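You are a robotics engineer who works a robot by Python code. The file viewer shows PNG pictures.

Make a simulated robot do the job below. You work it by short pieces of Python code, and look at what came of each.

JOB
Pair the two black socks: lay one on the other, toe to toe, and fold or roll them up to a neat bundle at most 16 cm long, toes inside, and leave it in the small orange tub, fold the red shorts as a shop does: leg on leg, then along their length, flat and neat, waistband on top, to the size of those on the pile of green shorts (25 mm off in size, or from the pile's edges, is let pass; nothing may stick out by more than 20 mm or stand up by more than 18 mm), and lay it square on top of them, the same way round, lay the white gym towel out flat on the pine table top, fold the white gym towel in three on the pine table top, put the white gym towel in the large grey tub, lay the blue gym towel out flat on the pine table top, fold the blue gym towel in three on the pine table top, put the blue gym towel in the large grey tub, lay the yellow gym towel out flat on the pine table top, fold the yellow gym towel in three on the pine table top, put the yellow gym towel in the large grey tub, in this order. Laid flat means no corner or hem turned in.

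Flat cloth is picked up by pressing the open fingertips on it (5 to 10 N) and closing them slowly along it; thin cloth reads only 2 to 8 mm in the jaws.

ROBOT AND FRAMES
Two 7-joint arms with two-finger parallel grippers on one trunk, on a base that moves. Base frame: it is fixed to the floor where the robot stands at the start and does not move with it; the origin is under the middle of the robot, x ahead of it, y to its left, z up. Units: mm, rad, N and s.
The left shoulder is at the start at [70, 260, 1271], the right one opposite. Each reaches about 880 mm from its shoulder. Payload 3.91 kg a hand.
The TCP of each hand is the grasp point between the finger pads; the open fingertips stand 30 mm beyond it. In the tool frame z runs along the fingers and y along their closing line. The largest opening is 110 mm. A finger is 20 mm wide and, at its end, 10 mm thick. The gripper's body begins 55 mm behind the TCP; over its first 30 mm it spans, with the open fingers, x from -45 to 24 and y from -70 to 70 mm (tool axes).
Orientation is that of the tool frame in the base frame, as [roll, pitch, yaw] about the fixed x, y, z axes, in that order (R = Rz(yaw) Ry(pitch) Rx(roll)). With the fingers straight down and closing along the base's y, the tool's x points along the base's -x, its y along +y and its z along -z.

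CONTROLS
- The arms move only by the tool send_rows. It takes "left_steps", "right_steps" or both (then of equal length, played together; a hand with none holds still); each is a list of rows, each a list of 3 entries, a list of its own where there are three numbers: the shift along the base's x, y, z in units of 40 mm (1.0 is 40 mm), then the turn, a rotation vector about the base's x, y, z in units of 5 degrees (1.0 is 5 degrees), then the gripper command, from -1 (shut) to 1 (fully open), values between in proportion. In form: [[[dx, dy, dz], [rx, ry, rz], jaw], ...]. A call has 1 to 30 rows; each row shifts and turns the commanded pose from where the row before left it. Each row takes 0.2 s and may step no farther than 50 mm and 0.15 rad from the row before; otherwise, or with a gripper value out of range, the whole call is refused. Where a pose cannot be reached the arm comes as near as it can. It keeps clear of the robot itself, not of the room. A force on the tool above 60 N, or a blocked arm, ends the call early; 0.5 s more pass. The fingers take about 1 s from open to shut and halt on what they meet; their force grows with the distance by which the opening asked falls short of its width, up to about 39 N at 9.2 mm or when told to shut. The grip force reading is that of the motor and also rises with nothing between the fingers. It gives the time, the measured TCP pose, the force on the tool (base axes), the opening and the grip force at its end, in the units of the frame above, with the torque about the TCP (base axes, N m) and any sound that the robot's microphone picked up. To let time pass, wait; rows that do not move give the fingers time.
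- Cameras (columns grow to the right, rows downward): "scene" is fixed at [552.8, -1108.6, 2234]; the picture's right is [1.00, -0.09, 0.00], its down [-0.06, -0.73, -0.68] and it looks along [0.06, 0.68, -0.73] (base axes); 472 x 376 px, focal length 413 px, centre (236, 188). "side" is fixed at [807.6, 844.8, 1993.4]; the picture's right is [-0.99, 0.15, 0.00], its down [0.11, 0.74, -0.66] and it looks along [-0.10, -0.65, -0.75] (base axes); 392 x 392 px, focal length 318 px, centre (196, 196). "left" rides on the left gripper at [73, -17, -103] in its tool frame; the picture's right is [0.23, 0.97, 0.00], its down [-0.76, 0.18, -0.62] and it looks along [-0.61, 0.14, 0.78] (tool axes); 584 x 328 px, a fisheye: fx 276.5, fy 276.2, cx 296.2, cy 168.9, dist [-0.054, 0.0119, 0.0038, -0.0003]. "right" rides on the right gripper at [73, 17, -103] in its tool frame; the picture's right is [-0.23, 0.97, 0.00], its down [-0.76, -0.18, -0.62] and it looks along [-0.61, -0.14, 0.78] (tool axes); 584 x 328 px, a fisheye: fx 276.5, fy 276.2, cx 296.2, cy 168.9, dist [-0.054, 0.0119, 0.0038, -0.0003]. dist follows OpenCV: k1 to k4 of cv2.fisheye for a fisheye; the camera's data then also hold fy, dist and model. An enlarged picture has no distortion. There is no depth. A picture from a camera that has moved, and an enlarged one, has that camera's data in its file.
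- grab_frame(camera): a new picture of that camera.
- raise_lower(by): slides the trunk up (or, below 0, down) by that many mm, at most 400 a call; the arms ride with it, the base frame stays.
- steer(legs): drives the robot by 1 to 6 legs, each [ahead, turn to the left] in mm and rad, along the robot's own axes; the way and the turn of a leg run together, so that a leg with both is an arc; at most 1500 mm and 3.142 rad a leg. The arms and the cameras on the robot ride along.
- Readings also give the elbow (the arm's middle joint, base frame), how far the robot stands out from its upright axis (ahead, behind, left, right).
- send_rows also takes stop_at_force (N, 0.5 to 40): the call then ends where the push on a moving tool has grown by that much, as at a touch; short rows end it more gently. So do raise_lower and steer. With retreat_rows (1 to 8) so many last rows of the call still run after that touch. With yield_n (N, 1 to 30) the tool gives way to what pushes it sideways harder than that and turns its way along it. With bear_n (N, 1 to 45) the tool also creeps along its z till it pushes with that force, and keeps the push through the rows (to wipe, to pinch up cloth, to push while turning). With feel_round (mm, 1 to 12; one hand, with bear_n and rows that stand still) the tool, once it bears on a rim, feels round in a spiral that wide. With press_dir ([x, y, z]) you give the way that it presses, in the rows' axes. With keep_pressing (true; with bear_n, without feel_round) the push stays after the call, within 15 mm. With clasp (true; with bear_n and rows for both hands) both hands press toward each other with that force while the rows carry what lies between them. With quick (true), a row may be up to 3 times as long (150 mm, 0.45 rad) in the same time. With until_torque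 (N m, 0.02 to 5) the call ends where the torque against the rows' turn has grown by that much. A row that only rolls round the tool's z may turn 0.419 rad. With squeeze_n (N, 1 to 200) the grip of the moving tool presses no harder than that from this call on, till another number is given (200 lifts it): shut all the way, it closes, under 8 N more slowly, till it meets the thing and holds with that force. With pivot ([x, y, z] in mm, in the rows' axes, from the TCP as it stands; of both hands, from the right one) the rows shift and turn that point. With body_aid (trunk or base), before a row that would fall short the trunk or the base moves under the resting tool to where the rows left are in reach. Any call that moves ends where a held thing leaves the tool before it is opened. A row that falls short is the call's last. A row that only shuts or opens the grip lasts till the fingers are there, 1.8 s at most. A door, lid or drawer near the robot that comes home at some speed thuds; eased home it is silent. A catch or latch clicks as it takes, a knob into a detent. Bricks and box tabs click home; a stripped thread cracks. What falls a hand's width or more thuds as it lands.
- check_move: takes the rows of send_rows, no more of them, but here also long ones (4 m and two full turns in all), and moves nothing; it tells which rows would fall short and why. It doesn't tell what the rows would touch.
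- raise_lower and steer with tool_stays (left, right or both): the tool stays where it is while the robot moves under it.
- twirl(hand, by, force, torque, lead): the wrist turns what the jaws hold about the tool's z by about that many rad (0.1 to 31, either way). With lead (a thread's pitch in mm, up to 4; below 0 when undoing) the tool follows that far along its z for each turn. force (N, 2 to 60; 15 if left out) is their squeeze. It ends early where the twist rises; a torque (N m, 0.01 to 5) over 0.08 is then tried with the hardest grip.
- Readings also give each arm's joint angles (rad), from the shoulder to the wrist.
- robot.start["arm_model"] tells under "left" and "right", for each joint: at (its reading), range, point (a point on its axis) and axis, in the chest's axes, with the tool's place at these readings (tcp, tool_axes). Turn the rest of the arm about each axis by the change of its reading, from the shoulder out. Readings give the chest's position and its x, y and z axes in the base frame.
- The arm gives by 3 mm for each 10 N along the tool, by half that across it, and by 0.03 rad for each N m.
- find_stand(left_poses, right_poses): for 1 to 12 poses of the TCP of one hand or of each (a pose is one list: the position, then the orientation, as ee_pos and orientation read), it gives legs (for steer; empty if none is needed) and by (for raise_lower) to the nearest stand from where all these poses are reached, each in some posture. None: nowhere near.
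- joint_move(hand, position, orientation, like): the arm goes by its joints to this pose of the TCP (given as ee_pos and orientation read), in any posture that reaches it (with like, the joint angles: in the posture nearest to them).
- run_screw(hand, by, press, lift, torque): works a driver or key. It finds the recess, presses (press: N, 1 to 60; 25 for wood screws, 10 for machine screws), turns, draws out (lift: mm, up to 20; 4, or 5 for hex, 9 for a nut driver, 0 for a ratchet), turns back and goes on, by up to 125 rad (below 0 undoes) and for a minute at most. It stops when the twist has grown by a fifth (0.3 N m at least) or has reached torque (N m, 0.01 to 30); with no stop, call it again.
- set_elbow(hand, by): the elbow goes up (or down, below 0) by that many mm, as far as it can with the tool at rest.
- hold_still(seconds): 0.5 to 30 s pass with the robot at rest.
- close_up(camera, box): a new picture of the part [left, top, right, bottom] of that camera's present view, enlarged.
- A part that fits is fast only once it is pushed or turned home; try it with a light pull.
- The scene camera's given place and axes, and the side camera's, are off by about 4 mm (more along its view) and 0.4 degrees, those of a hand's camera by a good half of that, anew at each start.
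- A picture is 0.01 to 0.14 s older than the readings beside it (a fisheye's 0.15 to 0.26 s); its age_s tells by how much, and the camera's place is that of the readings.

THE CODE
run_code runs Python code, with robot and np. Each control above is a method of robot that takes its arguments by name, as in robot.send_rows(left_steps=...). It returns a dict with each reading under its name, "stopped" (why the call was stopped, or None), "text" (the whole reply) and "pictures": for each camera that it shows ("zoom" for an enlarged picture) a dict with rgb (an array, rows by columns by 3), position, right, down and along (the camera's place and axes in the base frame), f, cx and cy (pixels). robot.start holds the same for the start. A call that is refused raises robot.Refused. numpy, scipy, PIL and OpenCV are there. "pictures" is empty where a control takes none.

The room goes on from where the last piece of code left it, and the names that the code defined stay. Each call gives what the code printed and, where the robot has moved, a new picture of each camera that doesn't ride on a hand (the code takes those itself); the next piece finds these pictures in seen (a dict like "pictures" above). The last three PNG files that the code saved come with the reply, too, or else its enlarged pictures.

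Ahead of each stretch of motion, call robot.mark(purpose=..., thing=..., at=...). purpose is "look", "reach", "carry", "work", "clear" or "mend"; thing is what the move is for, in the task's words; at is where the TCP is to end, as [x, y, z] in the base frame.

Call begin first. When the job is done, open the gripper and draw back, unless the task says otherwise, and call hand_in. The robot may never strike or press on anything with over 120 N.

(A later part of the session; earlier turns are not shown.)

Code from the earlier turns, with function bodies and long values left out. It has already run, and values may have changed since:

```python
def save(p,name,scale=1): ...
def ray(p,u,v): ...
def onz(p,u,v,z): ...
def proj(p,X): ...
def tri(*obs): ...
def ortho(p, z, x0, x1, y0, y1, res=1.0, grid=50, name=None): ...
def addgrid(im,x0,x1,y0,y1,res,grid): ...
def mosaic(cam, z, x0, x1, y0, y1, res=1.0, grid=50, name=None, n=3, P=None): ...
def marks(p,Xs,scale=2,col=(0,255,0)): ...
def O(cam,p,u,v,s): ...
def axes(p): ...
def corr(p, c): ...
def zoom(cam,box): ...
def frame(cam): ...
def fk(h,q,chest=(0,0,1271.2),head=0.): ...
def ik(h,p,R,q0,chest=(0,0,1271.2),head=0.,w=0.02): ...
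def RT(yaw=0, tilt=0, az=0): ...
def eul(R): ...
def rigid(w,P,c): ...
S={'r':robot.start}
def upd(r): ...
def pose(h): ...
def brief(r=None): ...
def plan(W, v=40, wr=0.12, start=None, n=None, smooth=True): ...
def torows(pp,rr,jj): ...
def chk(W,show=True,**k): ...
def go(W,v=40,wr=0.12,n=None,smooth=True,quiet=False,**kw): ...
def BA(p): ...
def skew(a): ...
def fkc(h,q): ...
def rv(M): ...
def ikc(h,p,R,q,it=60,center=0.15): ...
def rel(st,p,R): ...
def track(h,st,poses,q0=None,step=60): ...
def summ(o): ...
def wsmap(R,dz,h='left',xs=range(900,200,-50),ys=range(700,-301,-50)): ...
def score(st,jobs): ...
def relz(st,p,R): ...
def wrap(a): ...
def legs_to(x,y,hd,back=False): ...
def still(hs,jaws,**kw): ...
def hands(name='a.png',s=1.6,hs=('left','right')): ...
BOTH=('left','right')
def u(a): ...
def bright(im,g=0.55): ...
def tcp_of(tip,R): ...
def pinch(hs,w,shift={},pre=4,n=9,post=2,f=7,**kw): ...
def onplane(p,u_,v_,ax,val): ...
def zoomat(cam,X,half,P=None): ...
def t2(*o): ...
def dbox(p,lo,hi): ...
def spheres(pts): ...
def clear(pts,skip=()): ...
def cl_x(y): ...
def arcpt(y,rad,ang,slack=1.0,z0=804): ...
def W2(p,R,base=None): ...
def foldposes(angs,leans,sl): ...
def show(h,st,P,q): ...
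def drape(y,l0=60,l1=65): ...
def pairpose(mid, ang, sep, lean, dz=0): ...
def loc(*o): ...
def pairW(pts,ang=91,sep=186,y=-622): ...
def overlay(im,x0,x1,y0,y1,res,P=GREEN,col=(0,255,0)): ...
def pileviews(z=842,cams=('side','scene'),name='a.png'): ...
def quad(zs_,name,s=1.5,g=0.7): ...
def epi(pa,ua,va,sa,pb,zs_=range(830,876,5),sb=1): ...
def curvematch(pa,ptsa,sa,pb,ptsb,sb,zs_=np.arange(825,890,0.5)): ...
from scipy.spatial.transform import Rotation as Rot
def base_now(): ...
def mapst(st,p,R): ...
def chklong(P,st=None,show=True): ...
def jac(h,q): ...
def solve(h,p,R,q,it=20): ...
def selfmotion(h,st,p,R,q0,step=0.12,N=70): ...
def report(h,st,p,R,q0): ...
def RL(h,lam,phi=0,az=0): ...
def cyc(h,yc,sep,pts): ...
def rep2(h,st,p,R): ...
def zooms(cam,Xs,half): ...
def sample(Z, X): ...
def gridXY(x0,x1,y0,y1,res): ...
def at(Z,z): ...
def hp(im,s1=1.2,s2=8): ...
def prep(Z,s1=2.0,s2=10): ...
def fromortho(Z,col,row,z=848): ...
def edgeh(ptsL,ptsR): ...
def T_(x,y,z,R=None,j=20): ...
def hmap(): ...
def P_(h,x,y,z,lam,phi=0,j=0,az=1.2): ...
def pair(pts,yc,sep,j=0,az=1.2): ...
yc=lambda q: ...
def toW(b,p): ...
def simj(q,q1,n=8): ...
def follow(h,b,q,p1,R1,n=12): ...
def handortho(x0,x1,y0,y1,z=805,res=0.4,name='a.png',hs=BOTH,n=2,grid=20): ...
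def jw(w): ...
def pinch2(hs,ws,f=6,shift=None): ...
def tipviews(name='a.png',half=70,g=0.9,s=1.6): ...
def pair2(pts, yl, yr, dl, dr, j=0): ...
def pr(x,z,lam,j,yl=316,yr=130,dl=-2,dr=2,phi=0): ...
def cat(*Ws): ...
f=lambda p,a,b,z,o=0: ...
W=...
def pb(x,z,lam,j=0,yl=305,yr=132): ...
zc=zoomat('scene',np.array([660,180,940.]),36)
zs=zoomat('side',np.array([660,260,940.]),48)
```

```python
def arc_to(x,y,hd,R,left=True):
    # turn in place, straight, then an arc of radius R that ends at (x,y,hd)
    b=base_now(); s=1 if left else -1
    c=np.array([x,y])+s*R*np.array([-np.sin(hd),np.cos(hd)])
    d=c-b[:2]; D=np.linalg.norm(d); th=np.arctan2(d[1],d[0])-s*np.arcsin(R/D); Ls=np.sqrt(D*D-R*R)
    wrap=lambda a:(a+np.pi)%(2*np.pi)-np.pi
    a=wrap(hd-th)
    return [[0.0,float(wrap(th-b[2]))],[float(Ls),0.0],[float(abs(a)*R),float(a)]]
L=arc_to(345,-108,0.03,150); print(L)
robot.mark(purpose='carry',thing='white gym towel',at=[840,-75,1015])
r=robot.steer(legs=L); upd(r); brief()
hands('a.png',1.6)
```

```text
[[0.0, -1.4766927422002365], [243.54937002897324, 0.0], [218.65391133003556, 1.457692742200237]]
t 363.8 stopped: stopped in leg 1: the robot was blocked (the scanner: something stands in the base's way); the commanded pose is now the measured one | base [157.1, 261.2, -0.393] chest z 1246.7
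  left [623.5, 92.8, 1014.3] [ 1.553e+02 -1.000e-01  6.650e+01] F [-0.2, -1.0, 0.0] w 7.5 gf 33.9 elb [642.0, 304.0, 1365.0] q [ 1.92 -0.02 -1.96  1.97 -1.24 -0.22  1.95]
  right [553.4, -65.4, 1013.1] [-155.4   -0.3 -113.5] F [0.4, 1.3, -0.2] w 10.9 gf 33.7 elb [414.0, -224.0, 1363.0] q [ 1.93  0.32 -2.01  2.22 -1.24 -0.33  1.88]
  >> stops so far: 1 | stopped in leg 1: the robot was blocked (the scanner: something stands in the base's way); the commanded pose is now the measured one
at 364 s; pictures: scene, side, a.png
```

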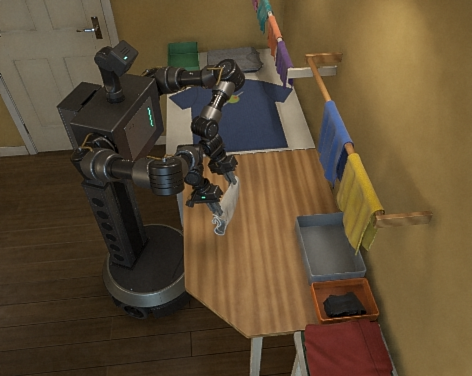

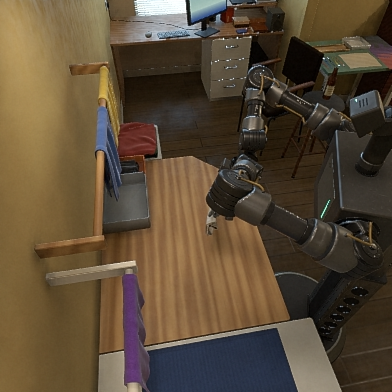

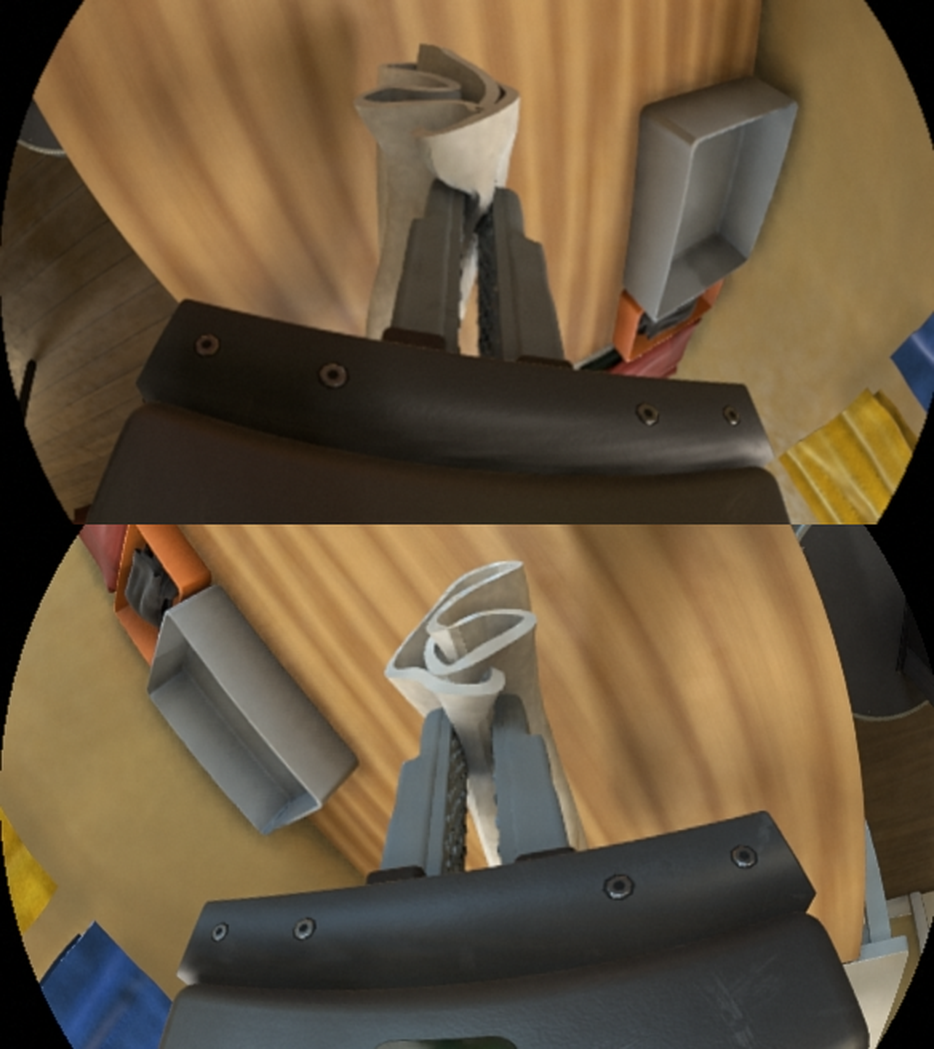

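```python
b=base_now(); bx=b[0]-70*np.cos(b[2]); by=b[1]-70*np.sin(b[2]); print(bx,by,np.hypot(361-bx,497-by))
def arc_to(x,y,hd,R,left=True,b=None):
    b=base_now() if b is None else np.array(b); s=1 if left else -1
    c=np.array([x,y])+s*R*np.array([-np.sin(hd),np.cos(hd)])
    d=c-b[:2]; D=np.linalg.norm(d); th=np.arctan2(d[1],d[0])-s*np.arcsin(R/D); Ls=np.sqrt(D*D-R*R)
    wrap=lambda a:(a+np.pi)%(2*np.pi)-np.pi
    a=wrap(hd-th)
    return [[0.0,float(wrap(th-b[2]))],[float(Ls),0.0],[float(abs(a)*R),float(a)]]
L=[[-70,0]]+arc_to(345,-108,0.03,170,b=(bx,by,b[2])); print(L)
r=robot.steer(legs=L); upd(r); brief()
hands('a.png',1.6)
```

```text
92.43649660354 288.00729991058415 340.3003144977167
[[-70, 0], [0.0, -0.879182781698197], [288.8813702953739, 0.0], [221.3710728886935, 1.302182781698197]]
t 370.1 stopped: stopped in leg 2: the robot was blocked (the scanner: something stands in the base's way); the commanded pose is now the measured one | base [97.6, 285.5, -0.746] chest z 1246.7
  left [472.4, -29.2, 1014.1] [ 1.553e+02 -1.000e-01  4.650e+01] F [-0.3, -0.2, 0.0] w 7.3 gf 33.8 elb [562.0, 163.0, 1365.0] q [ 1.92 -0.02 -1.96  1.97 -1.24 -0.22  1.95]
  right [353.2, -153.7, 1012.5] [-155.5   -0.3 -133.1] F [0.7, 0.7, -0.2] w 10.7 gf 33.0 elb [167.0, -255.0, 1362.0] q [ 1.92  0.32 -2.01  2.22 -1.24 -0.33  1.87]
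  >> stops so far: 2 | stopped in leg 2: the robot was blocked (the scanner: something stands in the base's way); the commanded pose is now the measured one
at 370 s; pictures: scene, side, a.png
```

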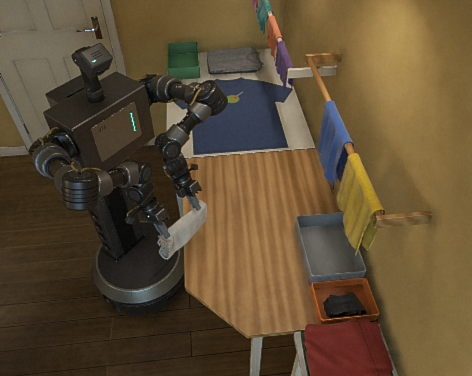

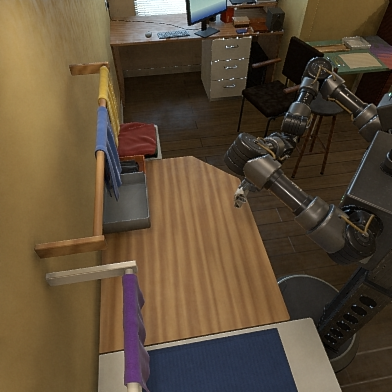

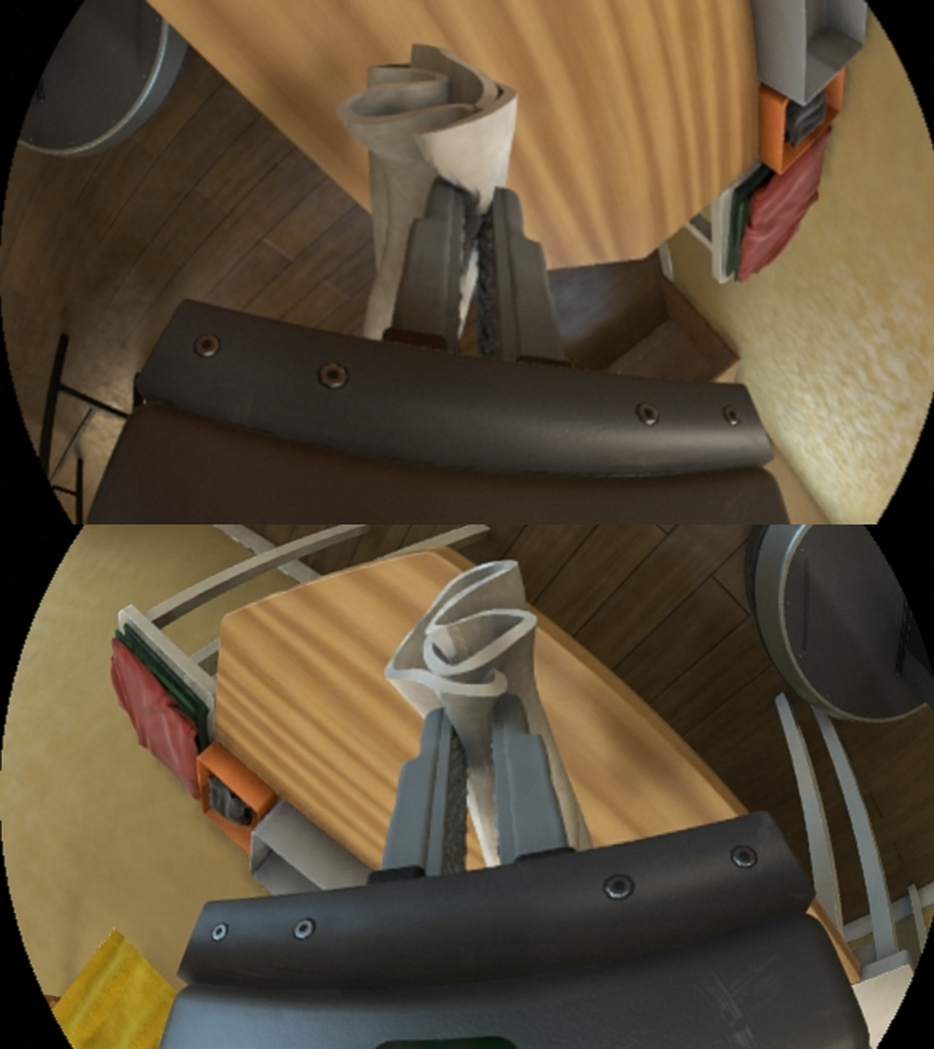

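```python
print(S['r']['stands out']); print(S['r']['text'][:400])
zr=zoomat('right',np.array([330,430,100.]),70); zs=zoomat('side',np.array([250,380,150.]),50); zc=zoomat('scene',np.array([250,380,150.]),60)
quad([zr,zs],'a.png',1.8,0.6); quad([zc],'b.png',2.5,0.6)
```

```text
[520.0, 280.0, 320.0, 430.0]
clock: 370.1
left_ee_pos: [472.4, -29.2, 1014.1]
left_orientation: [2.71, -0.002, 0.812]
left_contact_force: [-0.3, -0.2, 0.0]
left_wrist_torque: [-0.1, 0.14, 0.06]
left_grip_width: 7.3
left_finger_force: 33.8
left_joint angles: [1.922, -0.021, -1.96, 1.972, -1.237, -0.225, 1.953]
left_elbow: [562.0, 163.0, 1365.0]
right_ee_pos: [353.2, -153.7, 1012.5]
right_orientation: [-2.714, -0.005, -2.323]
r
at 370 s; pictures: a.png, b.png
```

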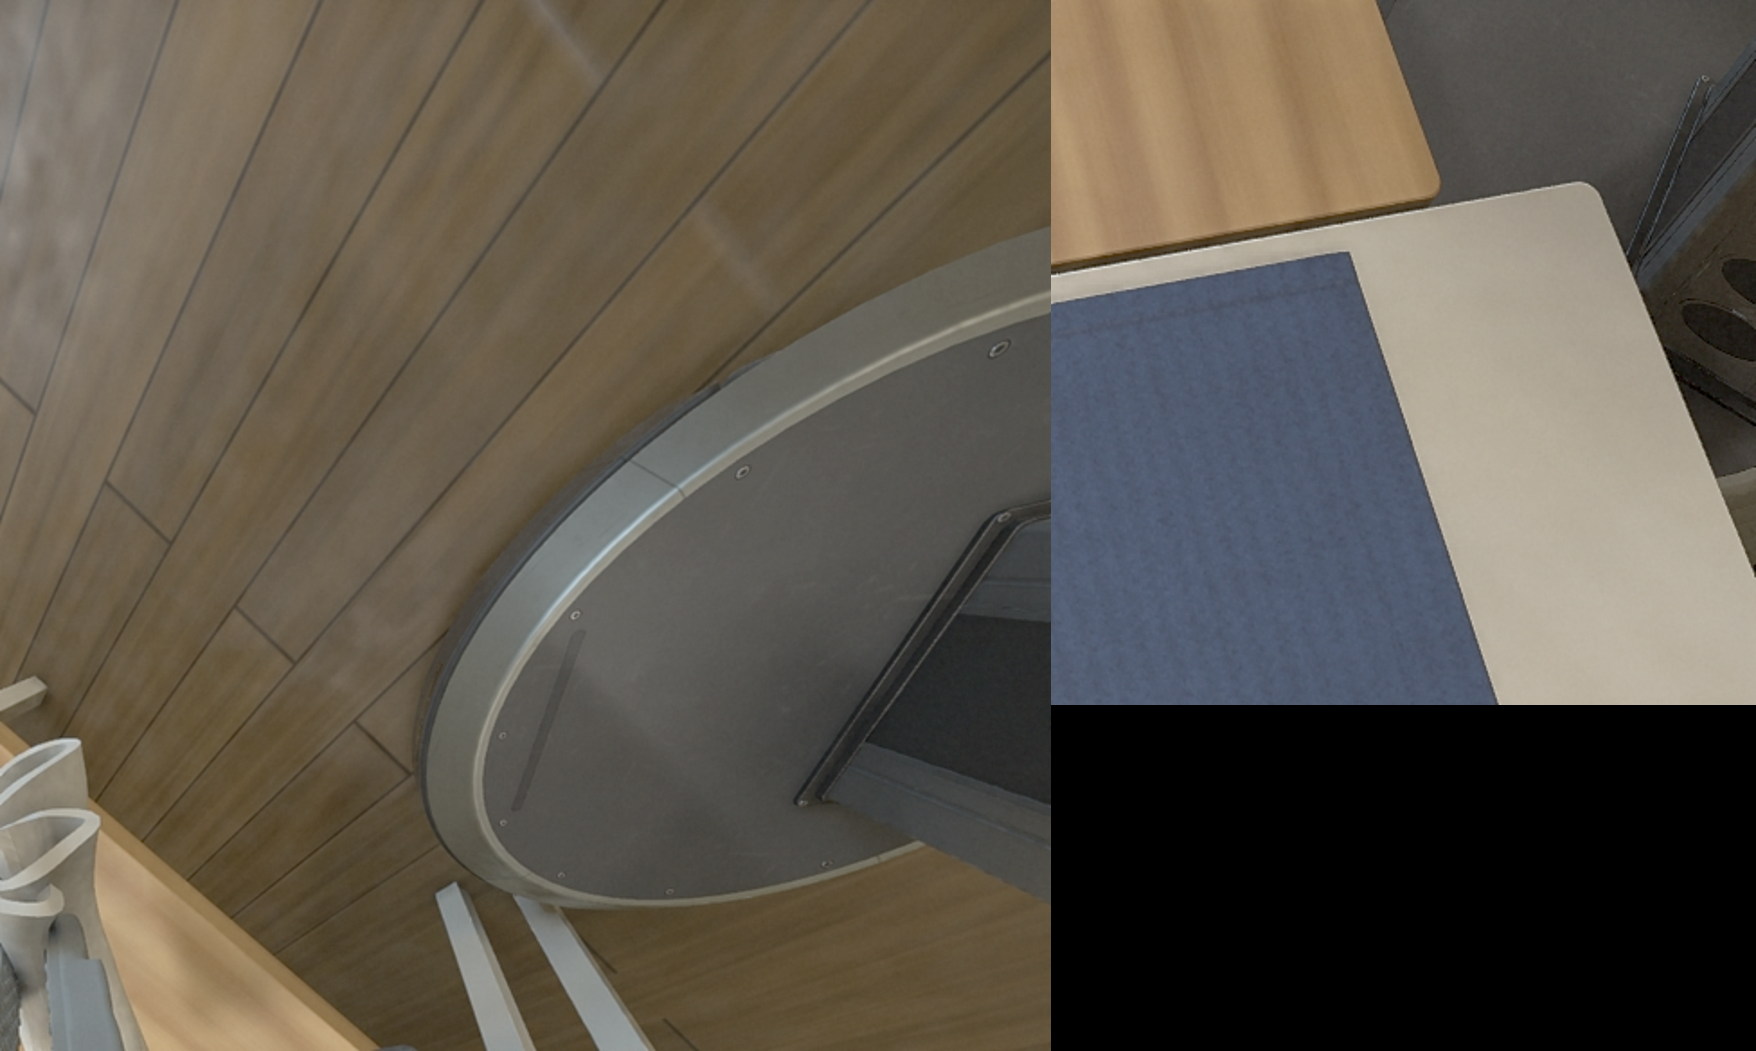

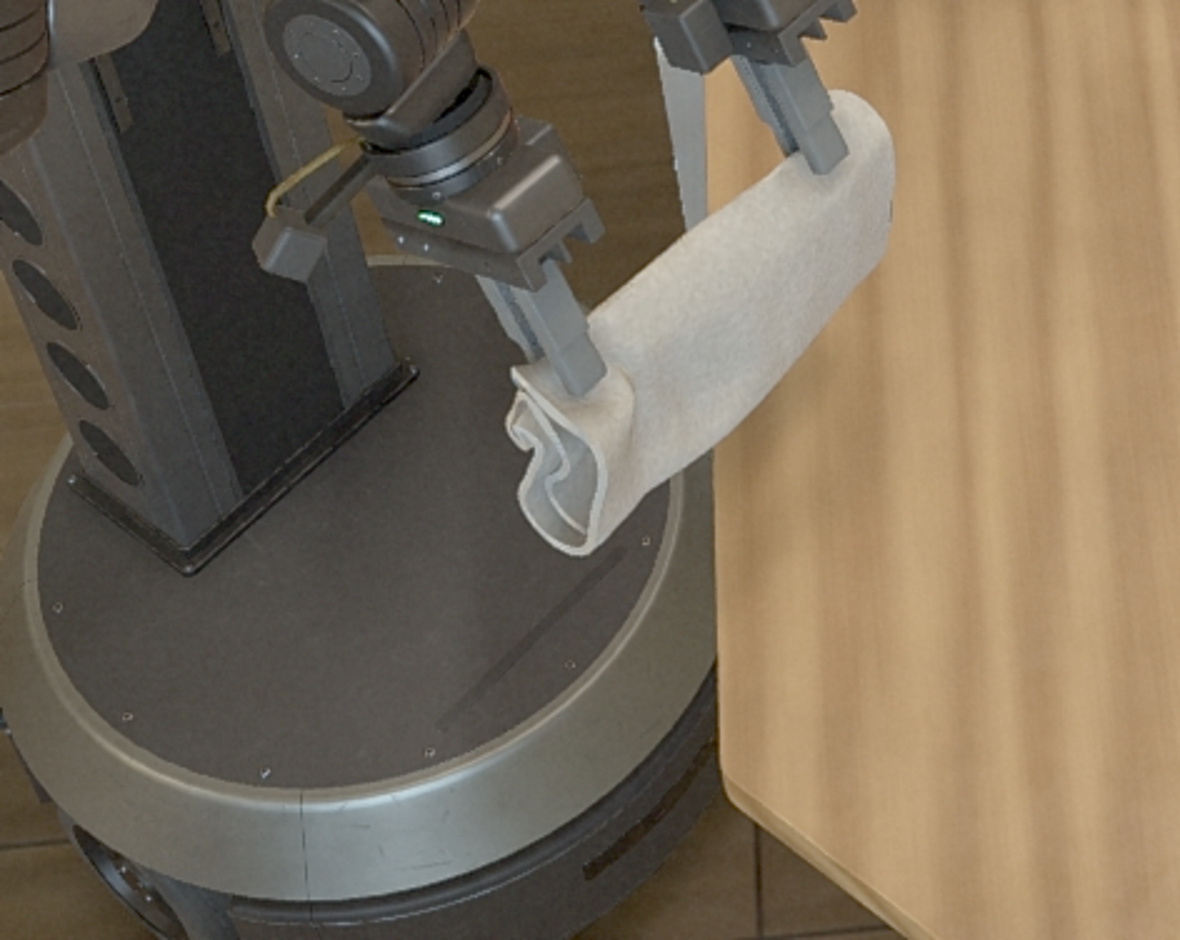

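```python
print('pine foot',onz(zr,437/1.8,895/1.8,0),onz(zr,457/1.8,883/1.8,0))
for z in (0,100,200): print('nb',z,np.round(onz(zr,515/1.8,900/1.8,z)),np.round(onz(zr,555/1.8,905/1.8,z)))
pr_=frame('right')
zr2=zoomat('right',np.array([380,460,400.]),60); quad([zr2],'a.png',1.8,0.6)
b=base_now()
for P in [(440,425),(361,497)]:
    d=np.array(P)-b[:2]; print(Rot.from_euler('z',-b[2]).as_matrix()[:2,:2]@d)
```

```text
pine foot [452.07062351 418.3501301    0.        ] [417.88785144 417.66550559   0.        ]
nb 0 [376. 509.   0.] [342. 556.   0.]
nb 100 [366. 447. 100.] [335. 490. 100.]
nb 200 [355. 386. 200.] [328. 425. 200.]
[156.7822694  334.83925995]
[ 49.89704165 334.09893031]
at 370 s; pictures: a.png
```

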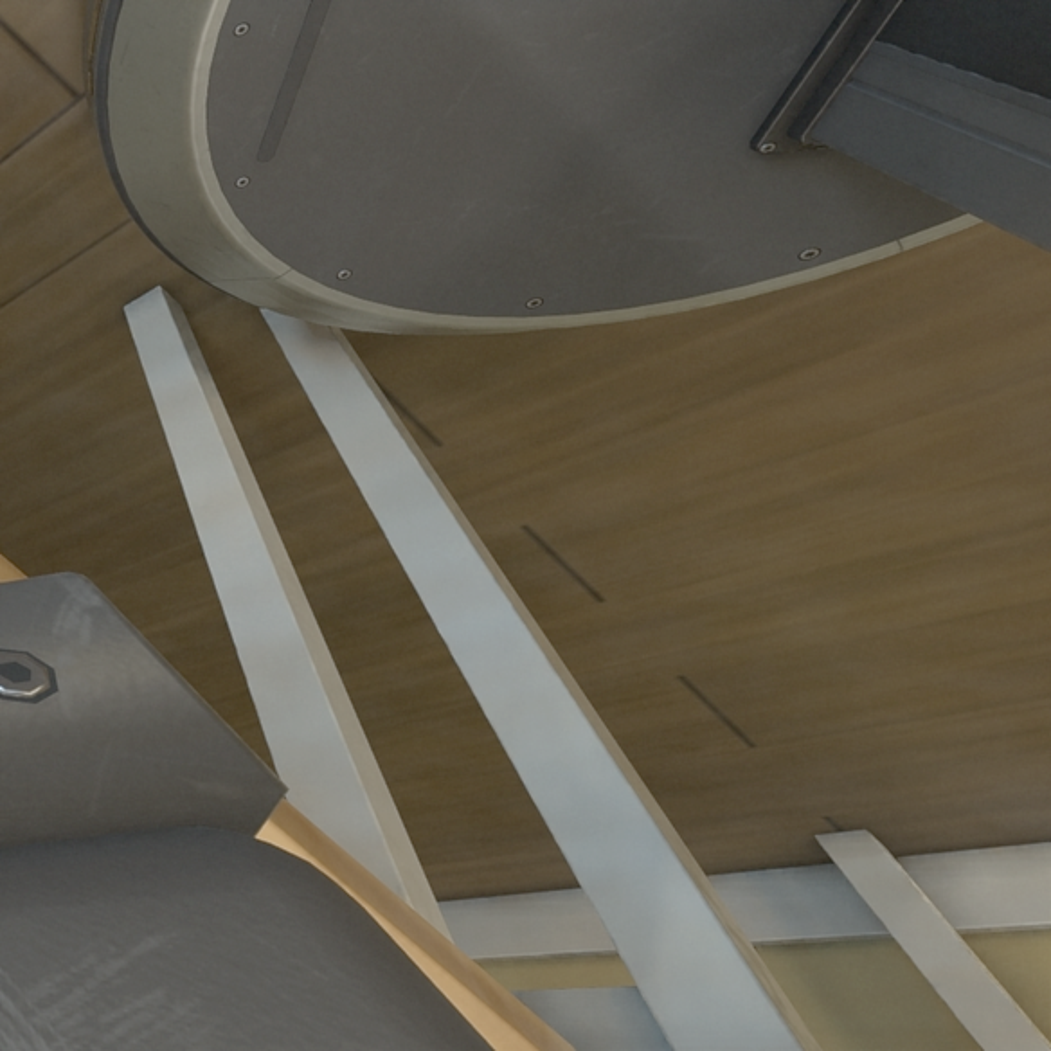

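```python
def after(b,legs):
    x,y,h=b[:3]
    for s,a in legs:
        if abs(a)<1e-6: x+=s*np.cos(h); y+=s*np.sin(h)
        else: R=s/a; x+=R*(np.sin(h+a)-np.sin(h)); y-=R*(np.cos(h+a)-np.cos(h)); h+=a
    return np.array([x,y,h])
L0=[[-170,-0.38]]; b1=after(base_now(),L0); print(b1)
L=L0+arc_to(345,-108,0.03,170,b=b1); print(L, after(base_now(),L))
if abs(L[1][1])<0.08: L=[L[0],[L[2][0],L[1][1]*2],[L[3][0],L[3][1]-L[1][1]]]; print(L, after(base_now(),L))
r=robot.steer(legs=L); upd(r); brief()
hands('a.png',1.6)
```

```text
[ -2.60684007 421.56063156  -1.126     ]
[[-170, -0.38], [0.0, -0.033153995148559545], [466.6372485986205, 0.0], [202.15617917525523, 1.1891539951485601]] [ 3.45e+02 -1.08e+02  3.00e-02]
[[-170, -0.38], [466.6372485986205, -0.06630799029711909], [202.15617917525523, 1.2223079902971197]] [ 3.42711831e+02 -1.10218306e+02  3.00000000e-02]
t 377.5 stopped: None | base [341.3, -104.1, 0.037] chest z 1246.7
  left [832.5, -65.7, 1013.9] [155.3  -0.3  91.1] F [0.0, -0.4, 0.1] w 7.0 gf 32.8 elb [761.0, 133.0, 1365.0] q [ 1.92 -0.02 -1.96  1.97 -1.24 -0.22  1.95]
  right [834.0, -237.7, 1012.6] [-1.553e+02 -1.000e-01 -8.870e+01] F [-0.2, 1.0, -0.1] w 10.4 gf 31.5 elb [773.0, -442.0, 1362.0] q [ 1.92  0.32 -2.01  2.22 -1.24 -0.34  1.88]
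  >> stops so far: 2
at 378 s; pictures: scene, side, a.png
```

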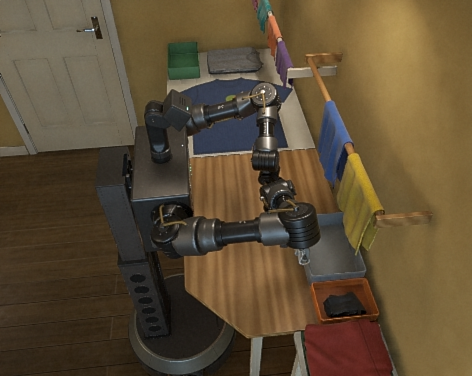

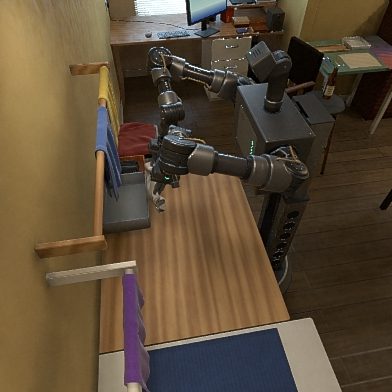

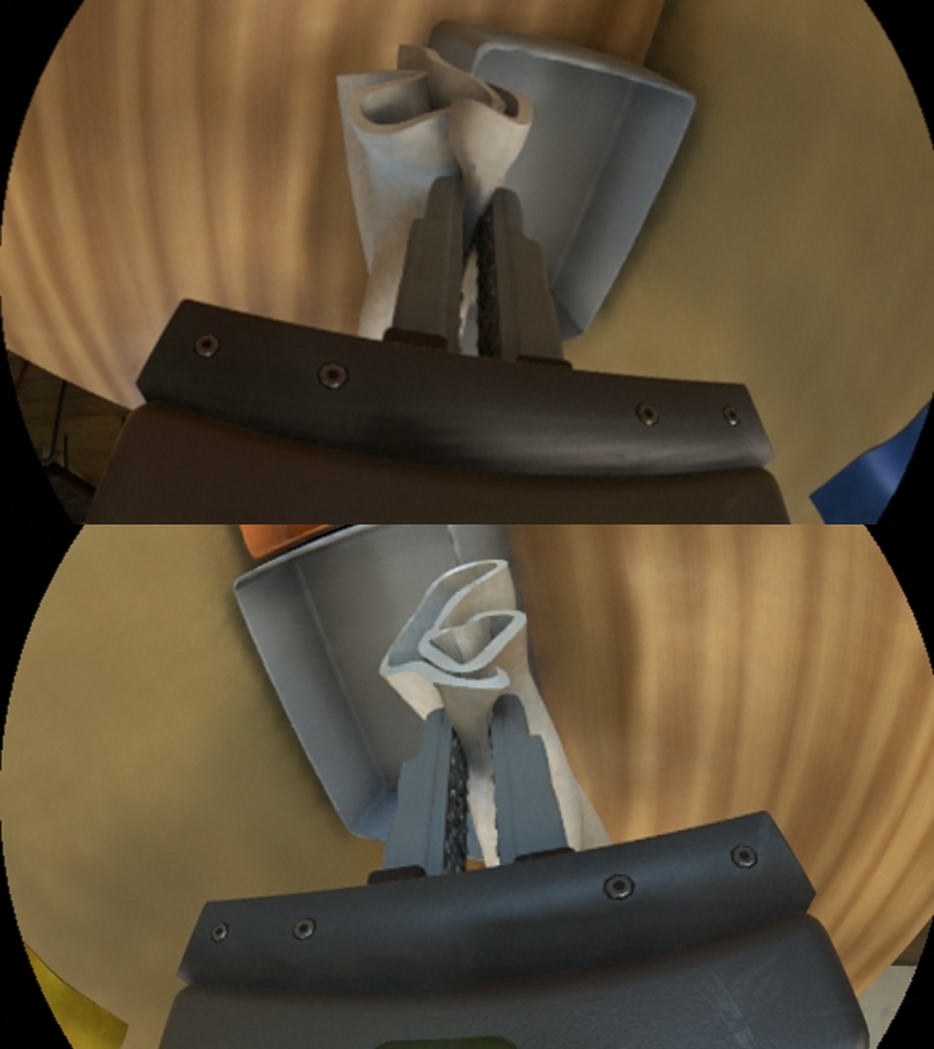

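```python
def pt_(x,z,lam,j=0,yl=-78.5,yr=-251.5): return pr(x,z,lam,j,yl,yr,-1.8,1.8)
Wa=cat(pt_(935,992,38),pt_(1010,950,42),pt_(1060,915,42))
Wb=cat(pt_(1052,885,38),pt_(1005,850,24),pt_(974,836,13),pt_(978,822,10))
t=chklong(cat(Wa,Wb))
b=base_now()
for h in BOTH:
    T=track(h,tuple(b),[(w[0],w[1]) for w in cat(Wa,Wb)[h]],np.array(S['r'][h+'_joint angles']))
    print(h,[(round(x['e']),clear(x['pts'],skip=('white',))) for x in T])
```

```text
every row is in reach
left [(0, (84, 'blue3')), (0, (48, 'blue2')), (0, (0, 'blue1')), (0, (-4, 'blue1')), (0, (-5, 'blue1')), (0, (-10, 'blue1')), (0, (-10, 'blue1'))]
right [(0, (87, 'yellow3')), (0, (47, 'yellow1')), (0, (2, 'yellow1')), (0, (0, 'yellow1')), (0, (-2, 'yellow1')), (0, (-9, 'yellow1')), (0, (-12, 'yellow1'))]
at 378 s; pictures: scene, side
```

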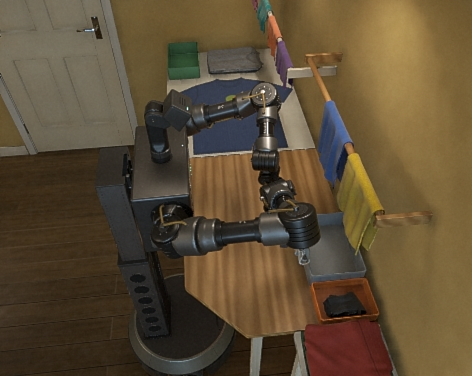

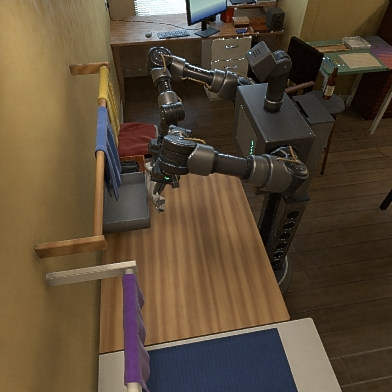

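```python
Wa=cat(pt_(935,992,42),pt_(1010,950,50),pt_(1060,915,50))
Wb=cat(pt_(1052,885,46),pt_(1005,850,34),pt_(974,836,24),pt_(978,823,22))
t=chklong(cat(Wa,Wb))
for h in BOTH:
    T=track(h,tuple(b),[(w[0],w[1]) for w in cat(Wa,Wb)[h]],np.array(S['r'][h+'_joint angles']))
    print(h,[(clear(x['pts'],skip=('white',)),np.round(x['pts'][4]).tolist(),np.round(x['q'][4:6],1).tolist()) for x in T])
```

```text
every row is in reach
left [((94, 'blue3'), [766.0, -94.0, 1229.0], [-1.2, -0.5]), ((66, 'blue1'), [833.0, -79.0, 1169.0], [-1.1, -0.8]), ((19, 'blue1'), [883.0, -51.0, 1127.0], [-0.9, -0.9]), ((23, 'blue1'), [888.0, -45.0, 1106.0], [-0.9, -0.9]), ((26, 'blue1'), [885.0, -51.0, 1104.0], [-1.1, -0.8]), ((21, 'blue1'), [887.0, -63.0, 1112.0], [-1.2, -0.5]), ((20, 'blue1'), [893.0, -66.0, 1103.0], [-1.1, -0.4])]
right [((98, 'yellow3'), [784.0, -247.0, 1232.0], [-1.1, -0.7]), ((63, 'yellow1'), [843.0, -273.0, 1167.0], [-1.0, -0.9]), ((25, 'yellow1'), [885.0, -293.0, 1123.0], [-0.7, -0.9]), ((30, 'yellow1'), [888.0, -294.0, 1104.0], [-0.8, -0.8]), ((32, 'yellow1'), [886.0, -282.0, 1104.0], [-1.0, -0.7]), ((26, 'yellow1'), [889.0, -270.0, 1112.0], [-1.1, -0.5]), ((23, 'yellow1'), [897.0, -269.0, 1103.0], [-1.0, -0.4])]
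at 378 s; pictures: scene, side
```

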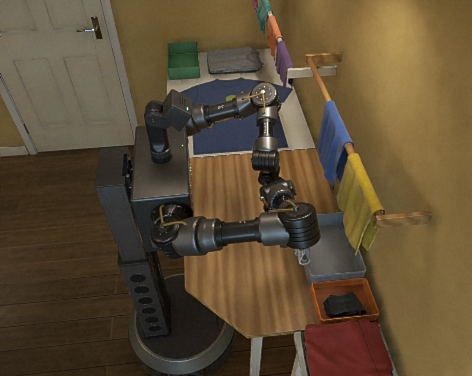

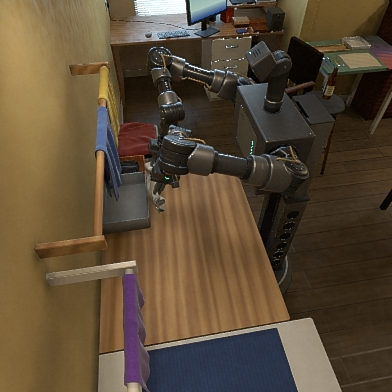

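```python
robot.mark(purpose='carry',thing='white gym towel',at=[970,-78,853])
r=go(Wa,v=24)
hands('a.png',1.6)
zc=zoomat('scene',np.array([1020,-220,860.]),40); zs=zoomat('side',np.array([1020,-120,860.]),30); quad([zc,zs],'b.png',2,0.9)
```

```text
t 380.7 stopped: None | base [341.3, -104.1, 0.037] chest z 1247.6
  left [1035.6, -79.0, 934.4] [ 1.30e+02 -1.00e-01  9.13e+01] F [-0.2, -0.4, 0.2] w 7.0 gf 32.0 elb [778.0, 110.0, 1245.0] q [ 1.61 -0.09 -2.15  1.26 -0.84 -0.65  1.35]
  right [1039.2, -252.1, 934.1] [-130.1   -0.2  -88.5] F [-0.2, 1.7, -0.2] w 9.9 gf 29.5 elb [788.0, -454.0, 1254.0] q [ 1.64  0.35 -2.17  1.58 -0.65 -0.76  1.11]
  >> left joints allow a turn about the tool's z of: [4.712, -4.538] | right joints allow a turn about the tool's z of: [5.061, -4.363] | stops so far: 2
  off: {'left': [0.4, -0.0, 0.1], 'right': [0.4, -0.1, -0.2]} 11 rows
at 381 s; pictures: scene, side, a.png, b.png
```

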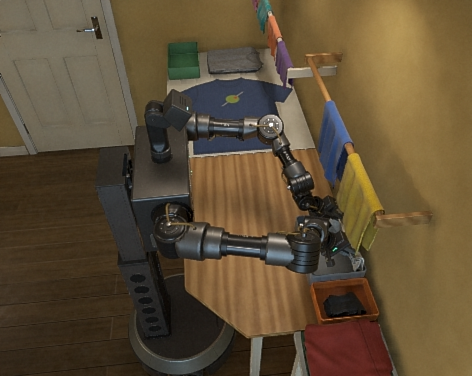

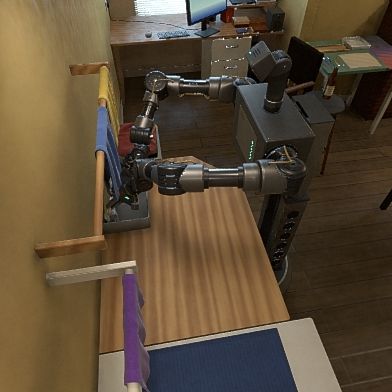

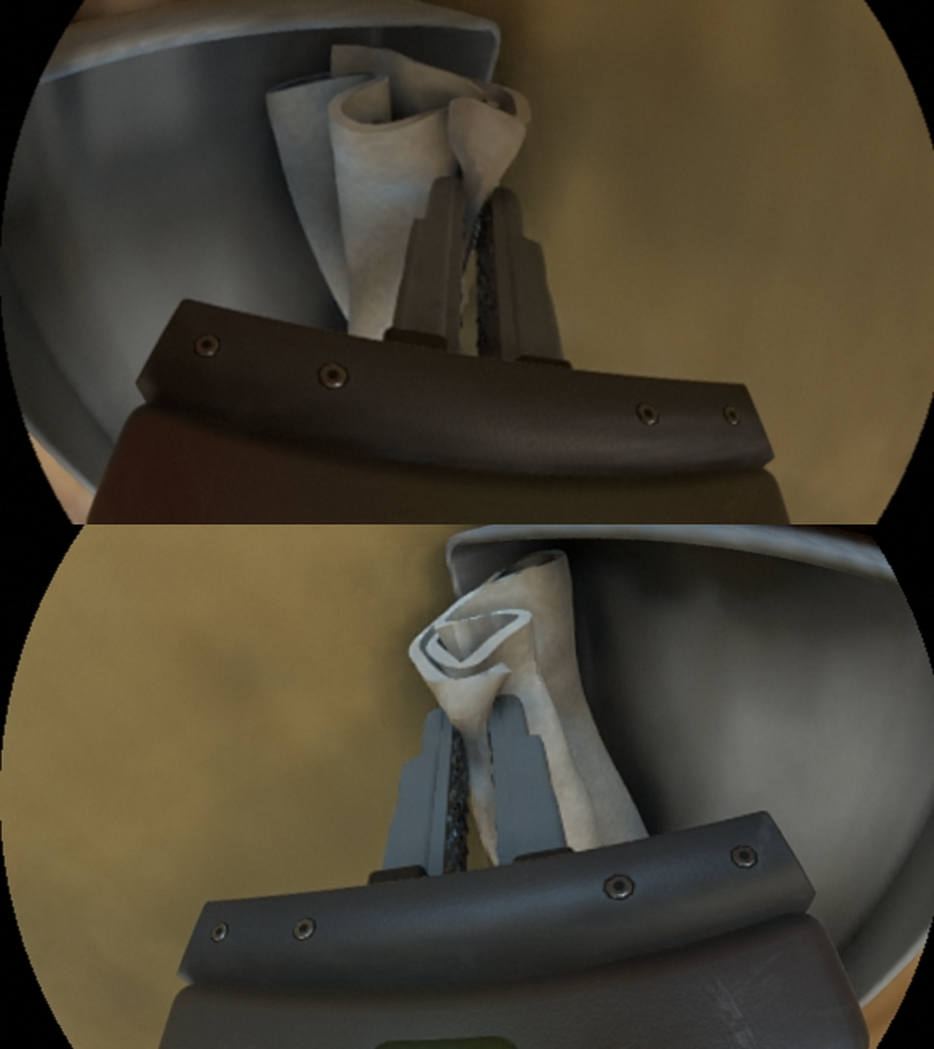

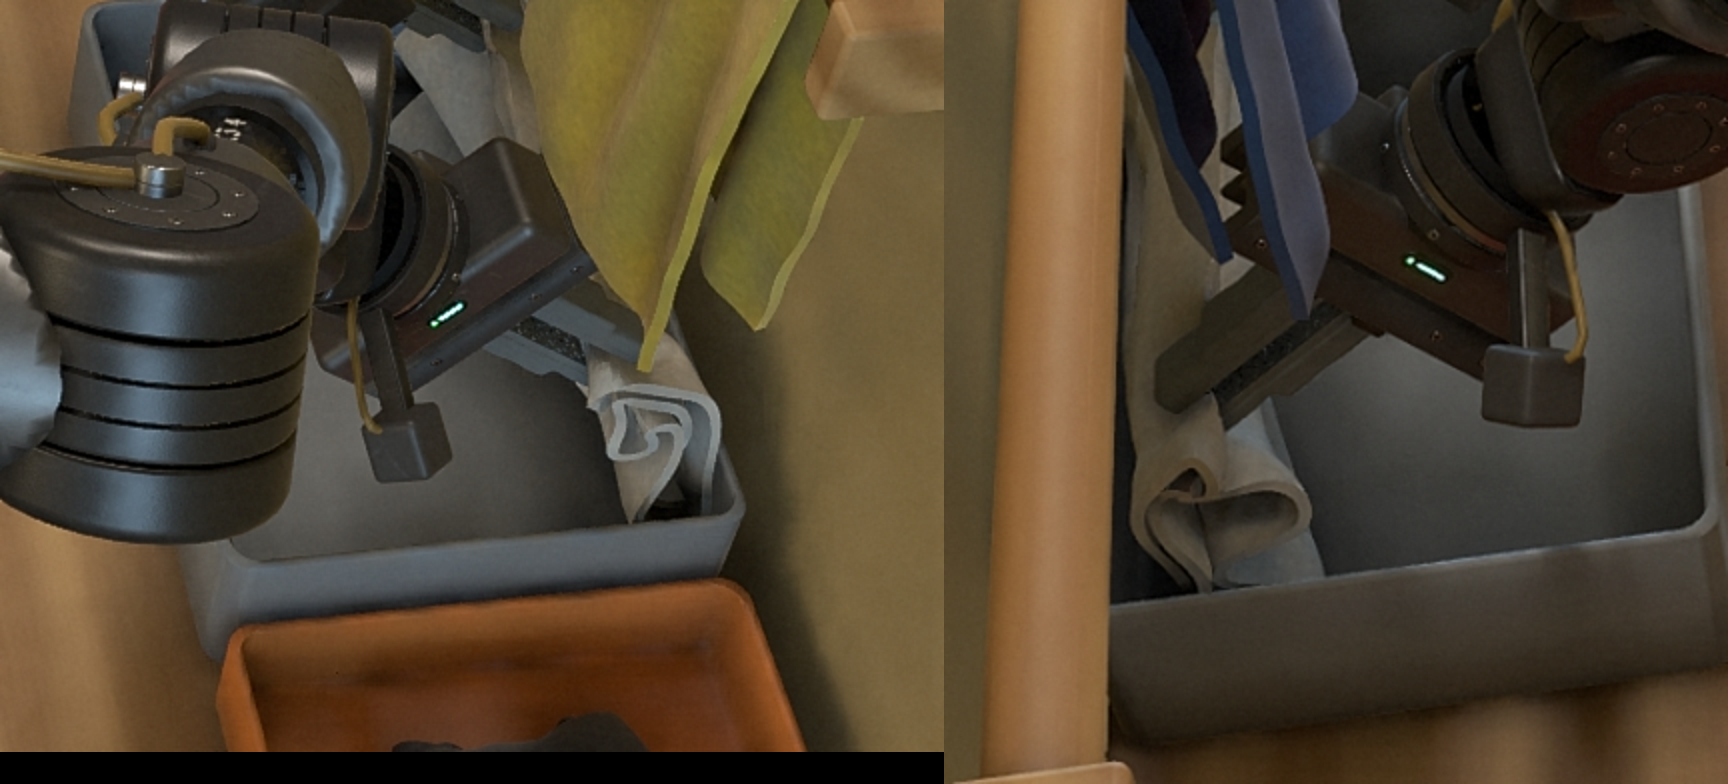

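```python
Wb=cat(pt_(1062,897,50),pt_(1044,872,45),pt_(1002,848,32),pt_(974,836,20),pt_(977,824,16))
r=go(Wb,v=14)
Z=tipviews('a.png',130,0.7)
```

```text
t 383.8 stopped: None | base [341.3, -104.1, 0.037] chest z 1246.0
  left [965.7, -79.4, 853.2] [164.    0.3  91.2] F [0.4, -1.0, 1.1] w 6.5 gf 30.8 elb [774.0, 97.0, 1207.0] q [ 1.51 -0.13 -2.07  1.04 -1.   -0.08  1.22]
  right [969.8, -251.4, 853.9] [-1.639e+02 -1.000e-01 -8.880e+01] F [-0.2, 1.2, 1.7] w 9.4 gf 27.4 elb [793.0, -428.0, 1226.0] q [ 1.56  0.28 -2.1   1.39 -0.93 -0.18  1.15]
  >> left joints allow a turn about the tool's z of: [4.538, -4.538] | right joints allow a turn about the tool's z of: [2.094, -4.363] | stops so far: 2
  off: {'left': [-1.2, -0.7, 0.4], 'right': [-0.7, 0.3, 1.1]} 11 rows
at 384 s; pictures: scene, side, a.png
```

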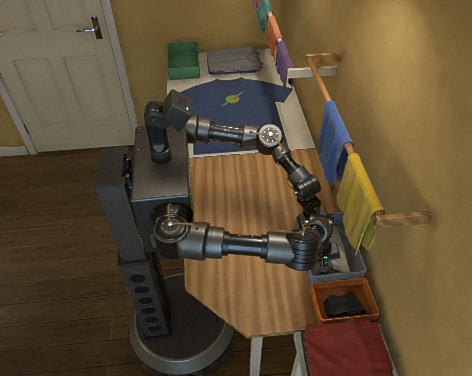

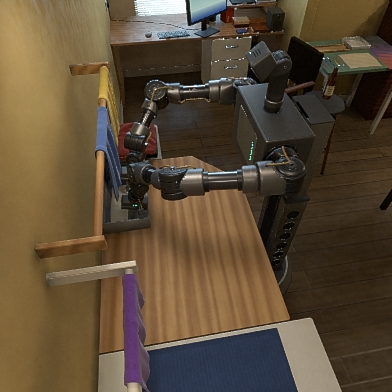

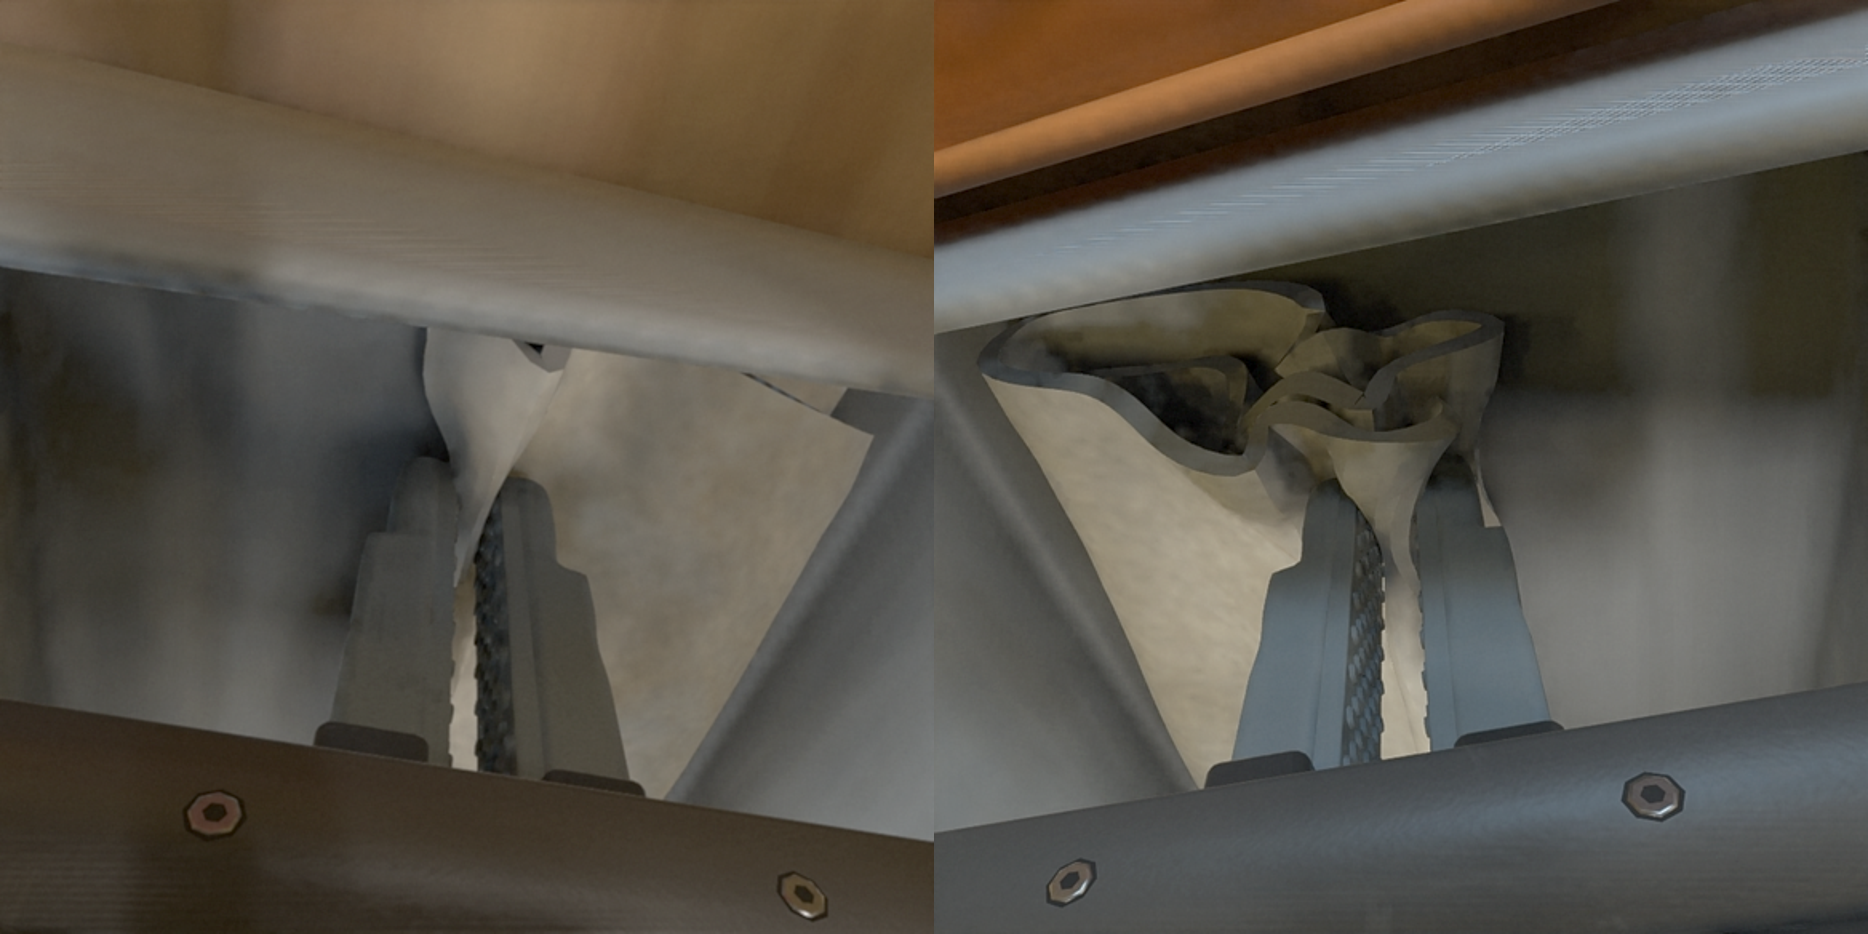

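```python
zs=zoomat('side',np.array([985,-90,830.]),22); zc=zoomat('scene',np.array([985,-170,830.]),36); quad([zs,zc],'a.png',2.3,0.7)
zl=zoomat('left',np.array([975,-70,815.]),60); zr=zoomat('right',np.array([965,-100,815.]),70); quad([zl,zr],'b.png',1.6,0.6)
```

```text
at 384 s; pictures: a.png, b.png
```

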